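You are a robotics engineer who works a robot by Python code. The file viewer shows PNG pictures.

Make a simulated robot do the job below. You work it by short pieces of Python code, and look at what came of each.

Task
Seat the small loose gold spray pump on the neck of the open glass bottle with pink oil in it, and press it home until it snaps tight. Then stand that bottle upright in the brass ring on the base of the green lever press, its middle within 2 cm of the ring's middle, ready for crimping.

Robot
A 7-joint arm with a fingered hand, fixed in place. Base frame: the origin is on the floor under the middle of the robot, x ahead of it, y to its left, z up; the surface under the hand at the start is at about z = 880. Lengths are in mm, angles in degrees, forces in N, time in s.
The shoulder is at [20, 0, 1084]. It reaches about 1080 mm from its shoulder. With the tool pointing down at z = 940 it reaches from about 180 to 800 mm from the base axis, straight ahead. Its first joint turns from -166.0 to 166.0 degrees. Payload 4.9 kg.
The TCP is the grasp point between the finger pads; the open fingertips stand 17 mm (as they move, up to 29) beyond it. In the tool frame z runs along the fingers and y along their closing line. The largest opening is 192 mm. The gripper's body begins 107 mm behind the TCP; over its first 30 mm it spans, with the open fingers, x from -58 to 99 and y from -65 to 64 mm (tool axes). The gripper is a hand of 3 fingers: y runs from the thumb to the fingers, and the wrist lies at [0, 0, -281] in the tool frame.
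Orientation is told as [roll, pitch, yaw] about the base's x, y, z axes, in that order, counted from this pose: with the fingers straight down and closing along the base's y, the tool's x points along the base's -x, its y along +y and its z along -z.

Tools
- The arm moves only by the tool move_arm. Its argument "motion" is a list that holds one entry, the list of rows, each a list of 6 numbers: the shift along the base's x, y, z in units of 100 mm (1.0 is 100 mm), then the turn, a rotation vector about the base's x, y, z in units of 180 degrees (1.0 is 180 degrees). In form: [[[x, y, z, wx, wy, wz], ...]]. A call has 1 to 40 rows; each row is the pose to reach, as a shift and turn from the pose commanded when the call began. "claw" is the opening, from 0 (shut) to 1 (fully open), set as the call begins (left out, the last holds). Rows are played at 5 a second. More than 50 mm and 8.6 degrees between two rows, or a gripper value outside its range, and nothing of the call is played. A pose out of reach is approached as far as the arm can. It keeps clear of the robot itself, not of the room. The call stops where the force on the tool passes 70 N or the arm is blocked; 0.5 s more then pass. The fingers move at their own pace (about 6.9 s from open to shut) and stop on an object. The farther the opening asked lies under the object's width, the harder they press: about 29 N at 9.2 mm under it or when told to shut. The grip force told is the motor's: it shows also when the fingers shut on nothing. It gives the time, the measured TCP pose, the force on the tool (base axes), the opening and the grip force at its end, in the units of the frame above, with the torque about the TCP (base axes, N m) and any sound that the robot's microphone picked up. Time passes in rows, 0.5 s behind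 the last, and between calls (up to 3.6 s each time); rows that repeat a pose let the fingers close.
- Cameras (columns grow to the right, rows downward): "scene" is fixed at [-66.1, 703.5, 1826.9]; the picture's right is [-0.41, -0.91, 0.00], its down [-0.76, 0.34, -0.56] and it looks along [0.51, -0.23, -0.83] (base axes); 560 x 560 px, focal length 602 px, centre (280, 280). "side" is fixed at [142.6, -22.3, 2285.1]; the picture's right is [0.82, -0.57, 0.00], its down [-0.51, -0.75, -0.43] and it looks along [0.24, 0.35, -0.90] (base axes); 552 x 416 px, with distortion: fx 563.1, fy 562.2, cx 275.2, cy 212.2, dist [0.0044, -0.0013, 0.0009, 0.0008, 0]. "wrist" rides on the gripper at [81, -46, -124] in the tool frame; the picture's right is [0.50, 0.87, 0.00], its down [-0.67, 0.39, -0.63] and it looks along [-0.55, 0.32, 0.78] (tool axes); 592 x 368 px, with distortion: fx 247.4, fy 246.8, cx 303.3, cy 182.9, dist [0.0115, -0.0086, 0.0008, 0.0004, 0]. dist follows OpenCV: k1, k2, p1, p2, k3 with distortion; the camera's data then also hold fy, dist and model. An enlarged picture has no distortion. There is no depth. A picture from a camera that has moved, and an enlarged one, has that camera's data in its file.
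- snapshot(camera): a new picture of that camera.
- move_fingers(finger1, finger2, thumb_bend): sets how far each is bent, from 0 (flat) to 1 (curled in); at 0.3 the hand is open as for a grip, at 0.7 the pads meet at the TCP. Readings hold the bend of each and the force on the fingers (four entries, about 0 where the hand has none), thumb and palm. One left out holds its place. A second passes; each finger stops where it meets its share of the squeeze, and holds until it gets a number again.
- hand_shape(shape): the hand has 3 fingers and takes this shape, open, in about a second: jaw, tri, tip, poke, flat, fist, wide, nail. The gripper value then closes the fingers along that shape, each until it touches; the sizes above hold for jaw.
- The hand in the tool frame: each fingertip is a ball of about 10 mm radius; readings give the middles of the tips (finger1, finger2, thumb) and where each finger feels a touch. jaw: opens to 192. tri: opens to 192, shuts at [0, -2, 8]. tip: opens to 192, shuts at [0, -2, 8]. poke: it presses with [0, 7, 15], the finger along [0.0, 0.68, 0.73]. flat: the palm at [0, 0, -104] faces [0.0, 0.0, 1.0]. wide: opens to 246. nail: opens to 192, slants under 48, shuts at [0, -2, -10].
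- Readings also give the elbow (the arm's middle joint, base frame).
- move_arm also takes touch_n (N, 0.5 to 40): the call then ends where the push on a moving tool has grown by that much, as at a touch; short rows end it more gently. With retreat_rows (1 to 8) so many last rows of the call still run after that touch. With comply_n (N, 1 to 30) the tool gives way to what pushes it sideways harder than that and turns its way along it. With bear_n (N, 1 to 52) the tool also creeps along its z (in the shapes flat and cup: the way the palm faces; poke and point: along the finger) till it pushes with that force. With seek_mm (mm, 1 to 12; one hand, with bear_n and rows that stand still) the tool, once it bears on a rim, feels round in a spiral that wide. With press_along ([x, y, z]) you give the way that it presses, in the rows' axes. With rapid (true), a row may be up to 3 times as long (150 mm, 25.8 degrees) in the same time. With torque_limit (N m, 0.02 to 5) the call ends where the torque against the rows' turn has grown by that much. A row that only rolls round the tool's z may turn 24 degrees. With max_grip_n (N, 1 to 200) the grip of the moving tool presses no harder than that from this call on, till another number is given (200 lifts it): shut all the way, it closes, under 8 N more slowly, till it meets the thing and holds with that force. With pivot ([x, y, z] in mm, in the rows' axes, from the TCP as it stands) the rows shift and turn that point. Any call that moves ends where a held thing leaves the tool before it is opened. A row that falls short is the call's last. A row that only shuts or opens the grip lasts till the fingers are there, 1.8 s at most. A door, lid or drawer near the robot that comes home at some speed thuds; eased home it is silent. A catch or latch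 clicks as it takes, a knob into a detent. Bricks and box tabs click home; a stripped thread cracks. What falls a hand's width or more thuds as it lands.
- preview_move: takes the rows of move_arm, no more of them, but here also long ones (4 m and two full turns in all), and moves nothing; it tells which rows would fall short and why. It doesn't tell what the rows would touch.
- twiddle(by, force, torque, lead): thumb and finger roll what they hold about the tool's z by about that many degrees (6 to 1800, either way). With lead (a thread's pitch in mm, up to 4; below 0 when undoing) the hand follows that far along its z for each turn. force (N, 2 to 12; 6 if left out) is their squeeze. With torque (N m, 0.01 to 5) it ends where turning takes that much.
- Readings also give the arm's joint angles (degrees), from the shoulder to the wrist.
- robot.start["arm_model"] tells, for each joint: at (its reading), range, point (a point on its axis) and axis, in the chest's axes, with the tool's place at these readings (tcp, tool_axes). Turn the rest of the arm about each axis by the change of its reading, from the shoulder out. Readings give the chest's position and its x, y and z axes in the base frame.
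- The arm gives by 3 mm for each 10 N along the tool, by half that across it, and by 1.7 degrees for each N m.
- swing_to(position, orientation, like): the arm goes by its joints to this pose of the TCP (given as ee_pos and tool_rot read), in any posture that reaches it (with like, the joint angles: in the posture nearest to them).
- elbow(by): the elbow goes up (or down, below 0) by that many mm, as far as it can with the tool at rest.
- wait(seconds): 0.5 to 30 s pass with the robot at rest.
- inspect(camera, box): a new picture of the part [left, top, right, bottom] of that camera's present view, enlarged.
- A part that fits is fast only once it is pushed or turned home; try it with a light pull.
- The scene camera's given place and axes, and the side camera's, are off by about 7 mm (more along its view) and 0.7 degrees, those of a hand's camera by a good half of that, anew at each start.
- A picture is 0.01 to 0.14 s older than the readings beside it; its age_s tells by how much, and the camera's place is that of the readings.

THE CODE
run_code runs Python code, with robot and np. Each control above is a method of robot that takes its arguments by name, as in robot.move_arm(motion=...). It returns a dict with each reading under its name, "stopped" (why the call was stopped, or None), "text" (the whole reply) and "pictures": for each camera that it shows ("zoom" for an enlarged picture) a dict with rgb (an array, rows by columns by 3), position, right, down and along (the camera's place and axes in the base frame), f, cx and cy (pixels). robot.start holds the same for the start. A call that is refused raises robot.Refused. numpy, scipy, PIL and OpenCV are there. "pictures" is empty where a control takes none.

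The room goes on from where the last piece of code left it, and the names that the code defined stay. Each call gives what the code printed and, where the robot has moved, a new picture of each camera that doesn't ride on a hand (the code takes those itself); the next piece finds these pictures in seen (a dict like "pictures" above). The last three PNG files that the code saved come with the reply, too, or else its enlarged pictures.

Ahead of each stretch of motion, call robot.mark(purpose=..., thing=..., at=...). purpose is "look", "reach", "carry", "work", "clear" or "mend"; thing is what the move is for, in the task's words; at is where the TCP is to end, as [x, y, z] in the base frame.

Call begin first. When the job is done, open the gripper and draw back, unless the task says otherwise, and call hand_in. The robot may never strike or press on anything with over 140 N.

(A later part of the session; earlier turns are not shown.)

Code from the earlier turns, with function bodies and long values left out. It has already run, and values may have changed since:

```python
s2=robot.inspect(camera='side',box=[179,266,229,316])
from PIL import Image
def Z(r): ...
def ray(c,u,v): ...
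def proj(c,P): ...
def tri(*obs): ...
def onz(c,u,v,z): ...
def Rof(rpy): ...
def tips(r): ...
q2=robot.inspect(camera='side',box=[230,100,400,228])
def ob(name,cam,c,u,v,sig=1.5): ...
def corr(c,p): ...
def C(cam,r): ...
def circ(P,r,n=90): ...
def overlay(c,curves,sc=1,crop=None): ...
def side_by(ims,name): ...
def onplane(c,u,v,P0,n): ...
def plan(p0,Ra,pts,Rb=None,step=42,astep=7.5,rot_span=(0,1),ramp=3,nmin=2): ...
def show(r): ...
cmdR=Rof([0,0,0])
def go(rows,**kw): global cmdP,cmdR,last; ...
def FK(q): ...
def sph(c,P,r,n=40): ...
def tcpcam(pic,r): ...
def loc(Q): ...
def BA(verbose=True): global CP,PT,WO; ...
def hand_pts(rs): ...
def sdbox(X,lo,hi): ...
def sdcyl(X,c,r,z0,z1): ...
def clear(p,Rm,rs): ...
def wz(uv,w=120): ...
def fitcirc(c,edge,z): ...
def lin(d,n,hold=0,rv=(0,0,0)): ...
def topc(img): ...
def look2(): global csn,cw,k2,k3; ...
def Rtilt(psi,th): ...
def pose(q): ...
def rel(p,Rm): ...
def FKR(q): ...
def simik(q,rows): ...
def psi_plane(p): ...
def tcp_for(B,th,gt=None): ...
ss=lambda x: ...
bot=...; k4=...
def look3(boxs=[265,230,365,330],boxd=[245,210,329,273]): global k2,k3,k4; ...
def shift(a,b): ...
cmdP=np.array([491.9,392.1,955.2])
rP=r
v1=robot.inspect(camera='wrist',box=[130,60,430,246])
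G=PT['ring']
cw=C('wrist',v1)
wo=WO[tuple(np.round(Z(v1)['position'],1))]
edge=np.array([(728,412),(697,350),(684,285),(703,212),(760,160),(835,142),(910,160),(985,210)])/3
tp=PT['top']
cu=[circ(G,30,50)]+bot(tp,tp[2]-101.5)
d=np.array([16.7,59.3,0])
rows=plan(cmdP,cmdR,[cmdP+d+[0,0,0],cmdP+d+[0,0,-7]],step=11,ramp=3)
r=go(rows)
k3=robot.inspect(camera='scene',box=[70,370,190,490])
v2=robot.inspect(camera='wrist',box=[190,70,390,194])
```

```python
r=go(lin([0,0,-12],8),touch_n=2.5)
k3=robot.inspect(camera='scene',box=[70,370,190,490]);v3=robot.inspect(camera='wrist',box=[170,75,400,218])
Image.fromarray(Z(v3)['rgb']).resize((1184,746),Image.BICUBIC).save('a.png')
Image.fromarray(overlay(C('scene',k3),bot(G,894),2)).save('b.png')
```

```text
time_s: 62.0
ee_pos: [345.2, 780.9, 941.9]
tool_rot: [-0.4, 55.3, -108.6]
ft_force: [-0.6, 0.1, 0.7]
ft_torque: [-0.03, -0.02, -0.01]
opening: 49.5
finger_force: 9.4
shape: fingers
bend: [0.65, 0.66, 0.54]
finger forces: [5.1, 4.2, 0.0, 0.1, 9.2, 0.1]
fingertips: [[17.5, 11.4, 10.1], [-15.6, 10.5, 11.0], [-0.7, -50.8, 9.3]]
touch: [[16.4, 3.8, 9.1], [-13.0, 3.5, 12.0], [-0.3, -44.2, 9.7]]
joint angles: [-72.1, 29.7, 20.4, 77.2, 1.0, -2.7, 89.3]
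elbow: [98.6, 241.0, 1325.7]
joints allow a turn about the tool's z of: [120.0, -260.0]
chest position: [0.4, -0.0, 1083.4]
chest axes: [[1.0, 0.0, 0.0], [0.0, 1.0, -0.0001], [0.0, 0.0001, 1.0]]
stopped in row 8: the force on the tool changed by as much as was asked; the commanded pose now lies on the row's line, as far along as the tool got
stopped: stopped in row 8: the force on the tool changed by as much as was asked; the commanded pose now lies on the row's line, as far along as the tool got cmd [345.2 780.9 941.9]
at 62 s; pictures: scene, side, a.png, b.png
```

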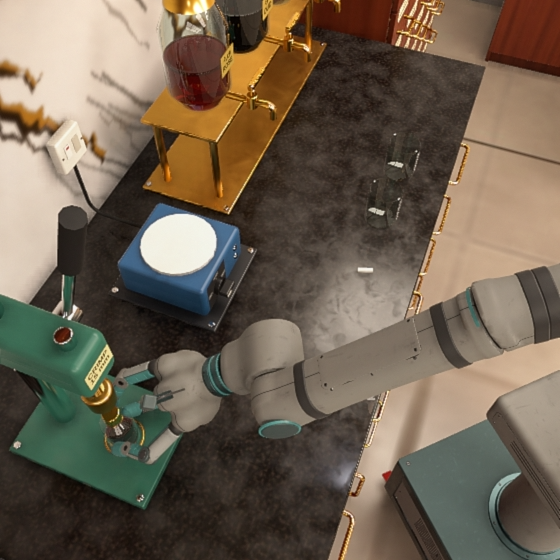

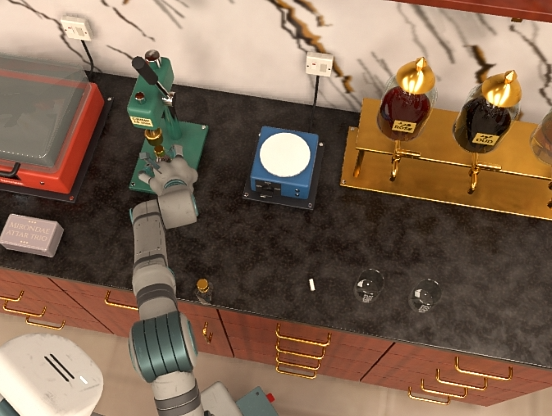

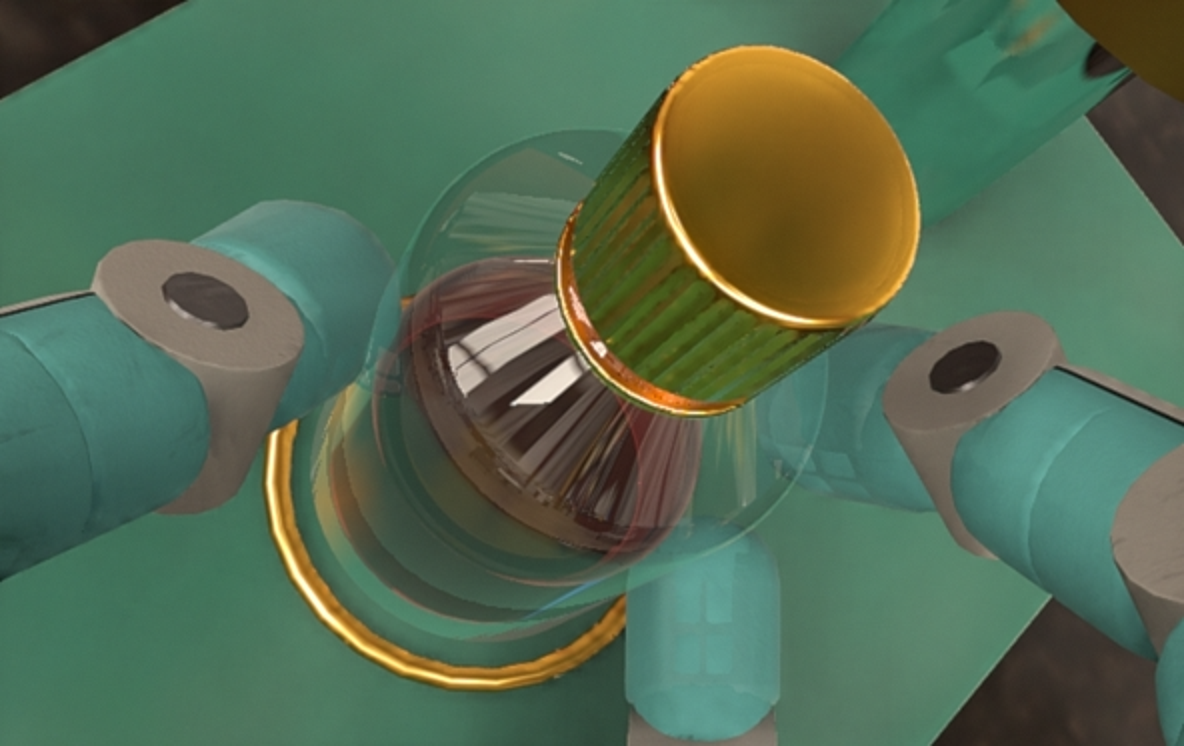

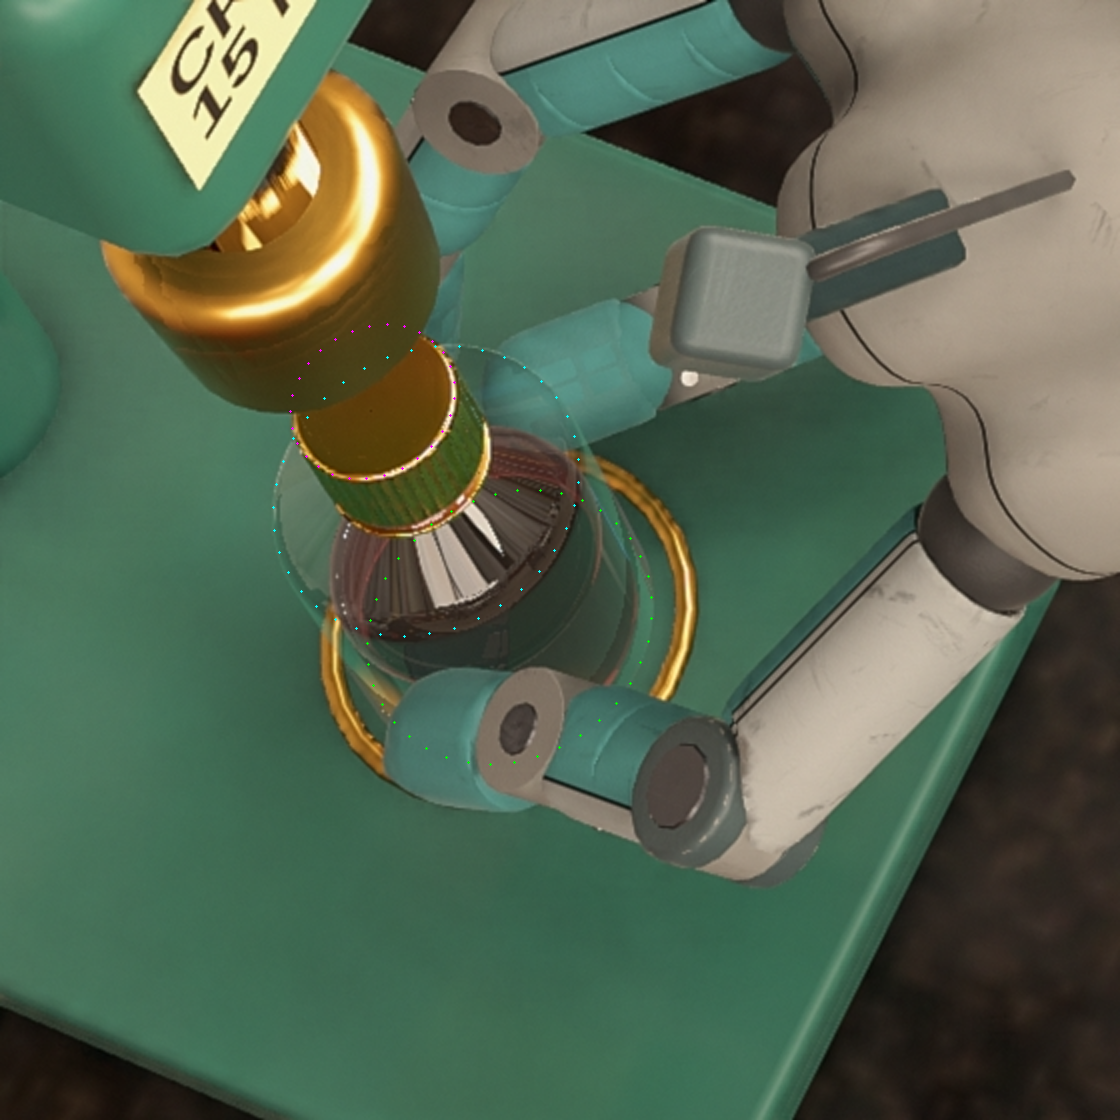

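```python
PT['neck_old']=PT['neck'].copy();PT['neck']=np.array([G[0],G[1],972.])
def clear2(p,Rm,rs):
    D=clear(p,Rm,rs);H=hand_pts(rs);X=p+H[:,:3]@Rm.T
    D['bottle']=round(float((np.minimum(sdcyl(X,G,24.5,894,963),sdcyl(X,G,13,894,997))-H[:,3]).min()),1);return D
ey=cmdR[:,1];f=cmdR[:,2].copy();f[2]=0;f/=np.linalg.norm(f)
pts=[cmdP+ey*5+[0,0,2],cmdP+ey*9+[0,0,5]-f*2]+[cmdP+ey*9-f*s+[0,0,h] for s,h in((10,7),(24,10),(42,16),(62,26),(82,40),(98,56),(108,70))]
rowsR=[rel(p,Rtilt(psi_plane(p),55.3)) for p in pts]
for q in rowsR: print(clear2(*pose(q),[23,23,70]))
pv=robot.preview_move(motion=[rowsR]);print(pv['text'])
robot.mark(purpose='clear',thing='glass bottle with pink oil',at=(pts[-1]-f*45+[0,0,90]).round(0).tolist())
r=robot.move_fingers(finger1=0.645,finger2=0.645,thumb_bend=0.44);print(r['bend'],r['fingertips'],r['finger forces'])
if max(r['finger forces'])<0.6 and r['fingertips'][2][1]<-64 and 'every row' in pv['text']:
    r=go(rowsR)
k3=robot.inspect(camera='scene',box=[70,370,190,490]);Image.fromarray(overlay(C('scene',k3),bot(G,894),2)).save('b.png')
```

```text
{'bottle': 1.5, 'table': 25.6, 'die': 24.6, 'head': 30.3, 'pbase': 9.6}
{'bottle': 5.1, 'table': 28.6, 'die': 25.3, 'head': 28.0, 'pbase': 12.6}
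{'bottle': 4.6, 'table': 30.6, 'die': 33.0, 'head': 31.6, 'pbase': 14.6}
{'bottle': 7.6, 'table': 33.6, 'die': 37.7, 'head': 39.9, 'pbase': 17.6}
{'bottle': 17.9, 'table': 39.6, 'die': 45.7, 'head': 51.6, 'pbase': 23.6}
{'bottle': 35.0, 'table': 49.6, 'die': 50.3, 'head': 66.0, 'pbase': 33.6}
{'bottle': 56.3, 'table': 63.6, 'die': 59.1, 'head': 77.7, 'pbase': 49.3}
{'bottle': 75.6, 'table': 79.6, 'die': 70.4, 'head': 77.4, 'pbase': 69.4}
{'die': 75.9, 'head': 78.2, 'bottle': 87.6}
every row is in reach
fingertips at the last pose, as now bent (base frame): [[336.0, 689.0, 1020.0], [330.0, 672.0, 994.0], [273.0, 699.0, 1007.0]]
[0.64, 0.64, 0.44] [[21.1, 13.6, 7.5], [-21.1, 11.9, 8.9], [0.0, -72.7, 8.1]] [0.0, 0.0, 0.1, 0.1, 0.0, 0.0]
time_s: 65.3
ee_pos: [320.8, 676.1, 1009.7]
tool_rot: [-0.1, 55.4, -109.1]
ft_force: [-0.3, -0.3, -0.3]
ft_torque: [0.0, 0.0, 0.02]
opening: 72.5
finger_force: 0.1
shape: fingers
bend: [0.64, 0.64, 0.44]
finger forces: [0.0, 0.1, 0.1, 0.0, 0.0, 0.0]
fingertips: [[21.1, 13.6, 7.5], [-21.1, 11.9, 8.9], [0.4, -72.1, 8.5]]
joint angles: [-71.3, 7.3, 23.1, 97.5, 0.3, -3.3, 89.9]
elbow: [65.9, 141.2, 1398.2]
joints allow a turn about the tool's z of: [130.0, -360.0]
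chest position: [0.4, -0.0, 1083.4]
chest axes: [[1.0, 0.0, 0.0], [0.0, 1.0, -0.0001], [0.0, 0.0001, 1.0]]
stopped: None cmd [ 320.2  675.4 1011.9]
at 65 s; pictures: scene, side, b.png
```

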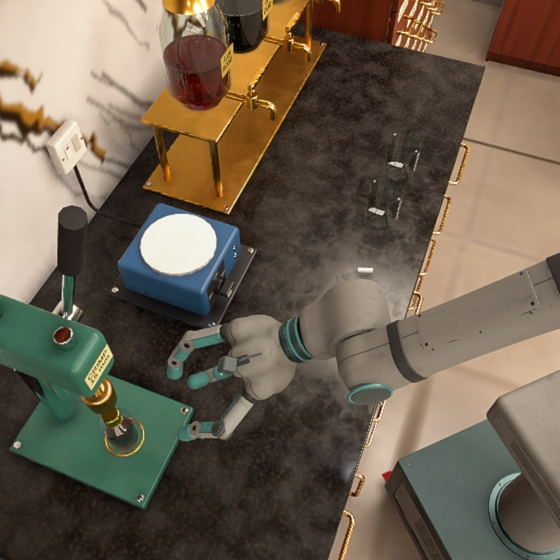

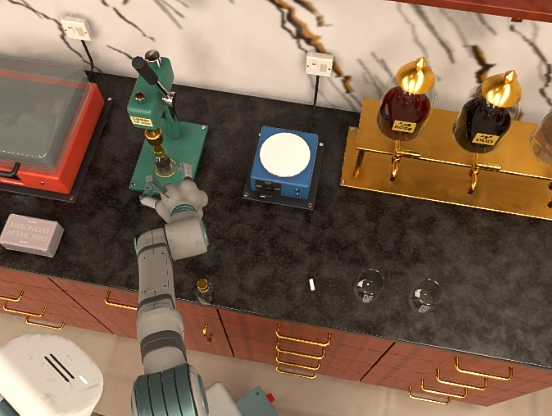

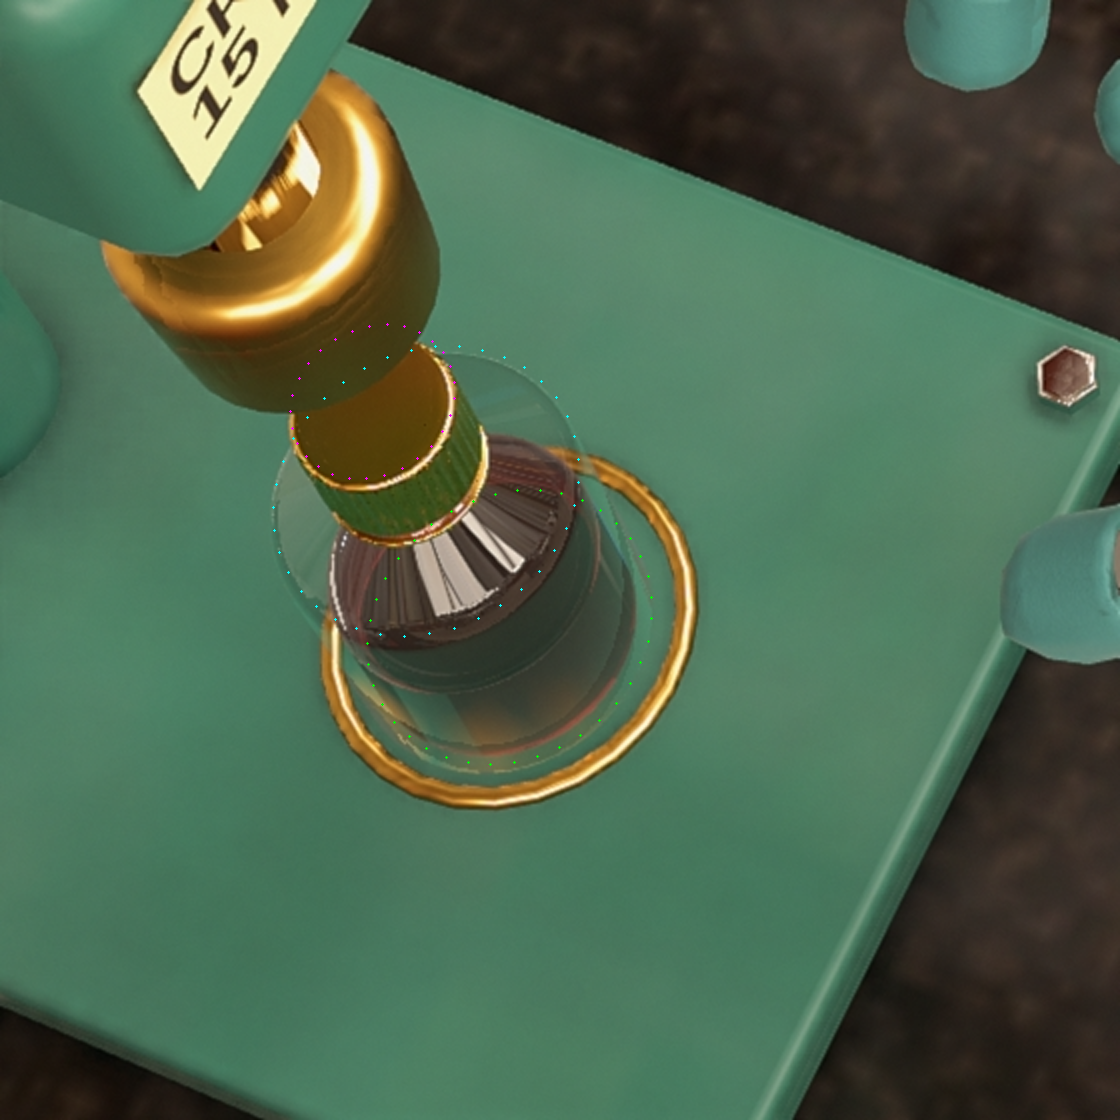

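```python
n=8;pts=[cmdP+(-f*75+np.array([0,0,80]))*ss(k/n) for k in range(1,n+1)]
rowsR=[rel(p,Rtilt(psi_plane(p),55.3)) for p in pts]
print([clear2(*pose(q),[75,75,75]) for q in rowsR[::3]])
pv=robot.preview_move(motion=[rowsR]);print(pv['text'])
if 'every row' in pv['text']:
    robot.mark(purpose='clear',thing='glass bottle with pink oil',at=pts[-1].round(0).tolist())
    r=go(rowsR,claw=0.65)
f1=robot.inspect(camera='scene',box=[85,390,165,470]);f2=robot.inspect(camera='side',box=[130,135,196,185])
wf=robot.snapshot(camera='wrist');uv=proj(C('wrist',wf),[G[0],G[1],950])[0];print(uv);f3=wz(uv,170)
print('pump top',onz(C('scene',k3),372/2,411/2,995),'ring',G.round(1))
side_by([Z(f1)['rgb'],overlay(C('side',f2),bot(G,894))],'a.png')
Image.fromarray(Z(f3)['rgb']).resize((1184,746),Image.BICUBIC).save('b.png')
f4=robot.inspect(camera='side',box=[230,100,400,228]);f5=robot.inspect(camera='side',box=[179,266,229,316])
Image.fromarray(np.concatenate([np.concatenate([Z(q2)['rgb'],Z(f4)['rgb']],1),np.concatenate([Z(s2)['rgb'],Z(f5)['rgb']],1)],0)).save('c.png')
```

```text
[{'table': 67.1, 'die': 68.2, 'head': 62.8, 'pbase': 66.0, 'bottle': 98.9}, {'head': 70.3, 'bottle': 140.3}, {'bottle': 185.0}]
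every row is in reach
fingertips at the last pose, as now bent (base frame): [[314.0, 618.0, 1104.0], [306.0, 595.0, 1070.0], [230.0, 634.0, 1087.0]]
time_s: 67.4
ee_pos: [296.3, 604.1, 1092.8]
tool_rot: [-0.2, 55.4, -109.1]
ft_force: [0.0, 1.3, -0.3]
ft_torque: [-0.02, -0.01, 0.04]
opening: 125.3
finger_force: 0.0
shape: jaw
bend: [0.44, 0.44, 0.45]
finger forces: [0.1, 0.0, 0.0, 0.1, 0.0, 0.0]
fingertips: [[60.8, 36.1, 8.5], [-62.3, 36.4, 8.2], [0.4, -72.1, 8.5]]
joint angles: [-71.3, -9.0, 20.5, 108.9, 0.4, 4.2, 89.8]
elbow: [35.0, 45.7, 1430.4]
joints allow a turn about the tool's z of: [80.0, -360.0]
chest position: [0.4, -0.0, 1083.4]
chest axes: [[1.0, 0.0, 0.0], [0.0, 1.0, -0.0001], [0.0, 0.0001, 1.0]]
stopped: None cmd [ 296.9  604.1 1091.9]
[281.92825644  66.71216305]
pump top [328.7 796.  995. ] ring [330.  795.4 894. ]
at 67 s; pictures: scene, side, a.png, b.png, c.png
```

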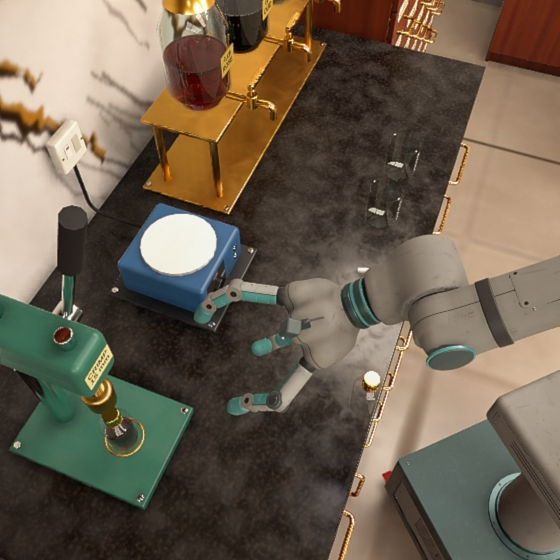

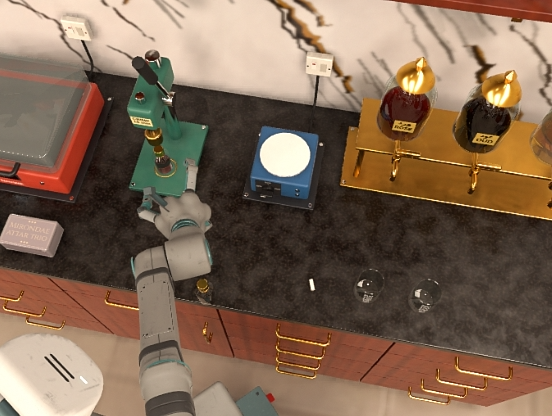

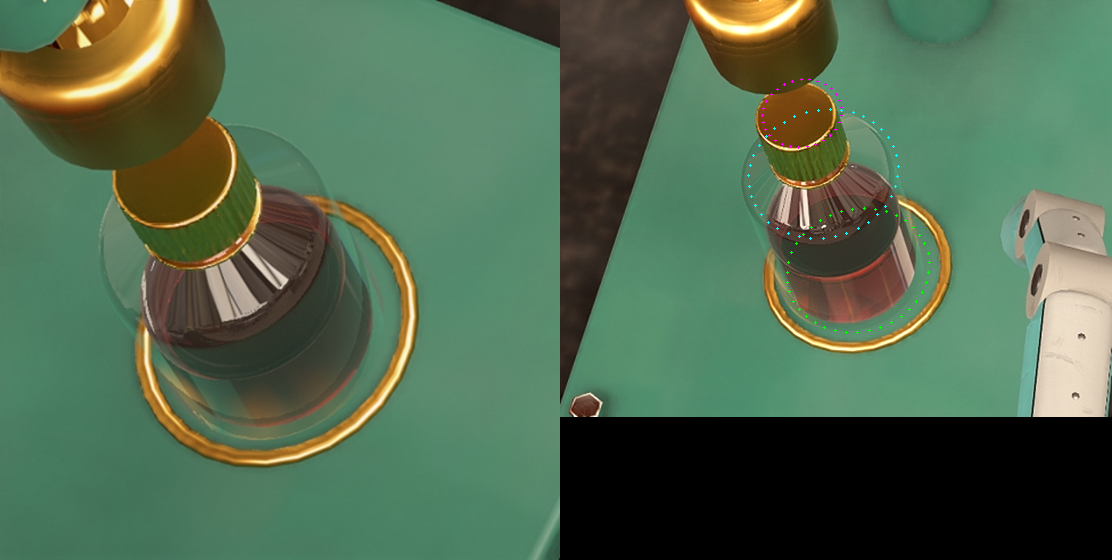

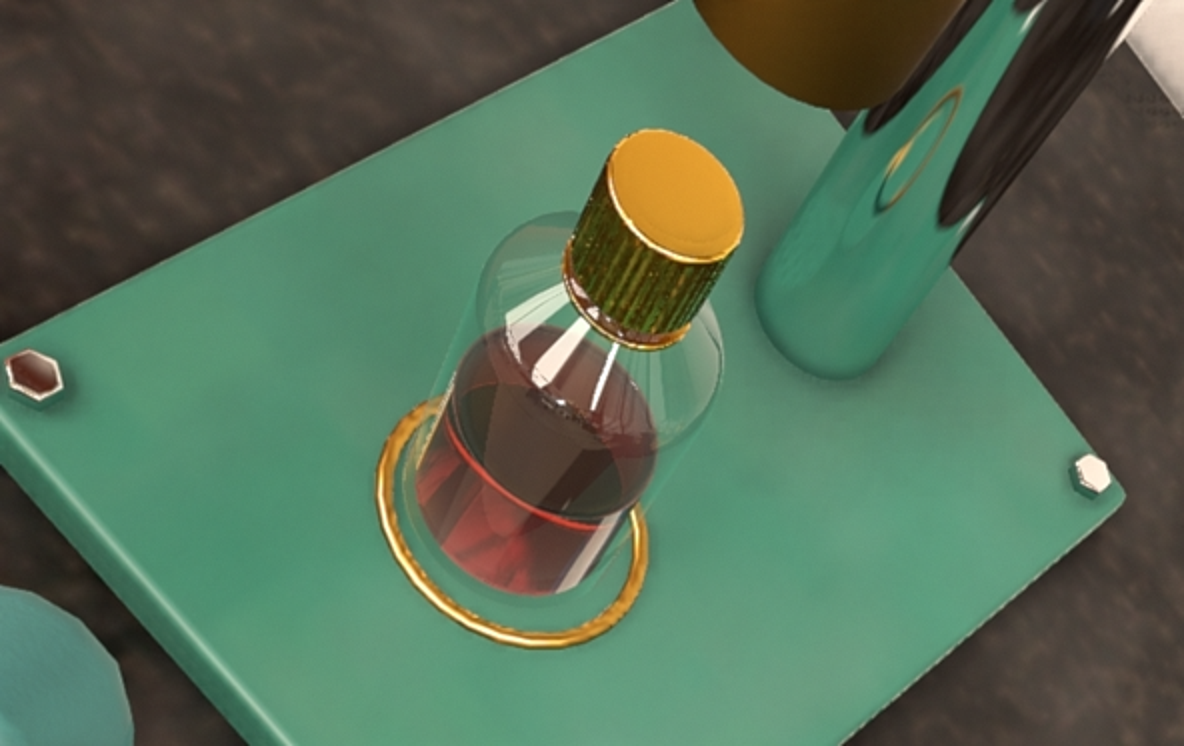

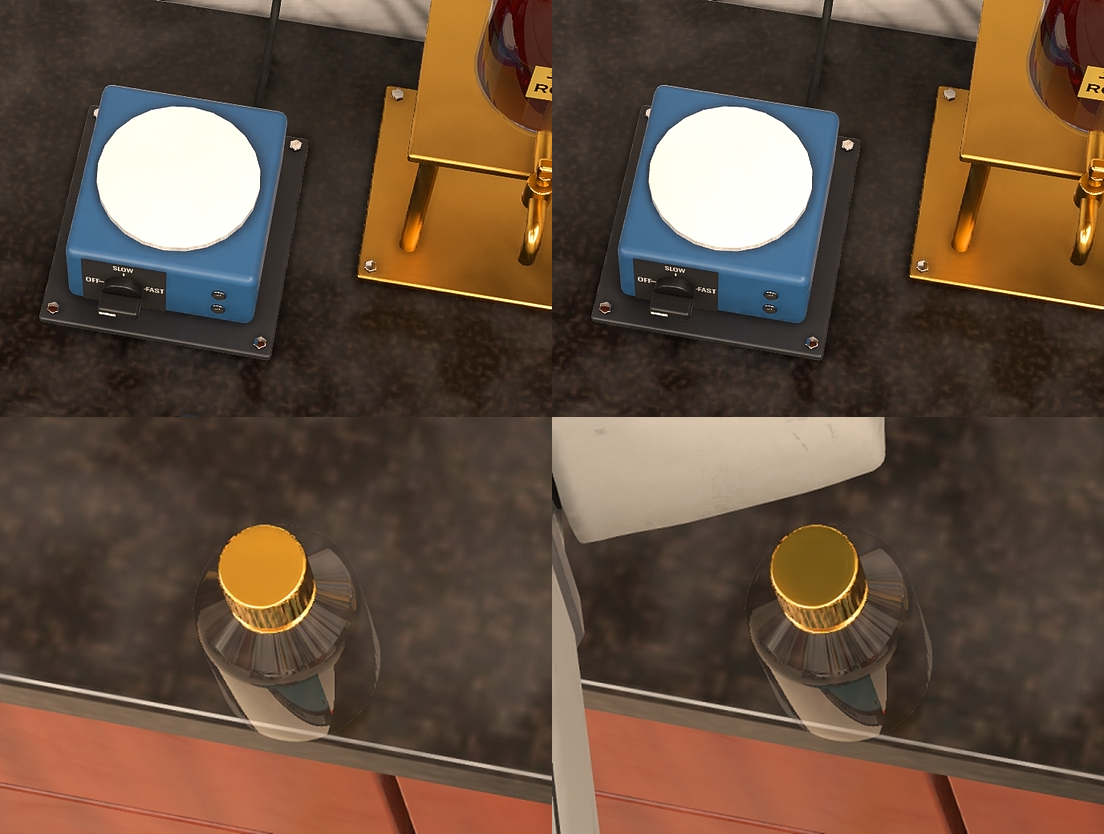

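Request:
hand_in()

```text
Handed in.
```

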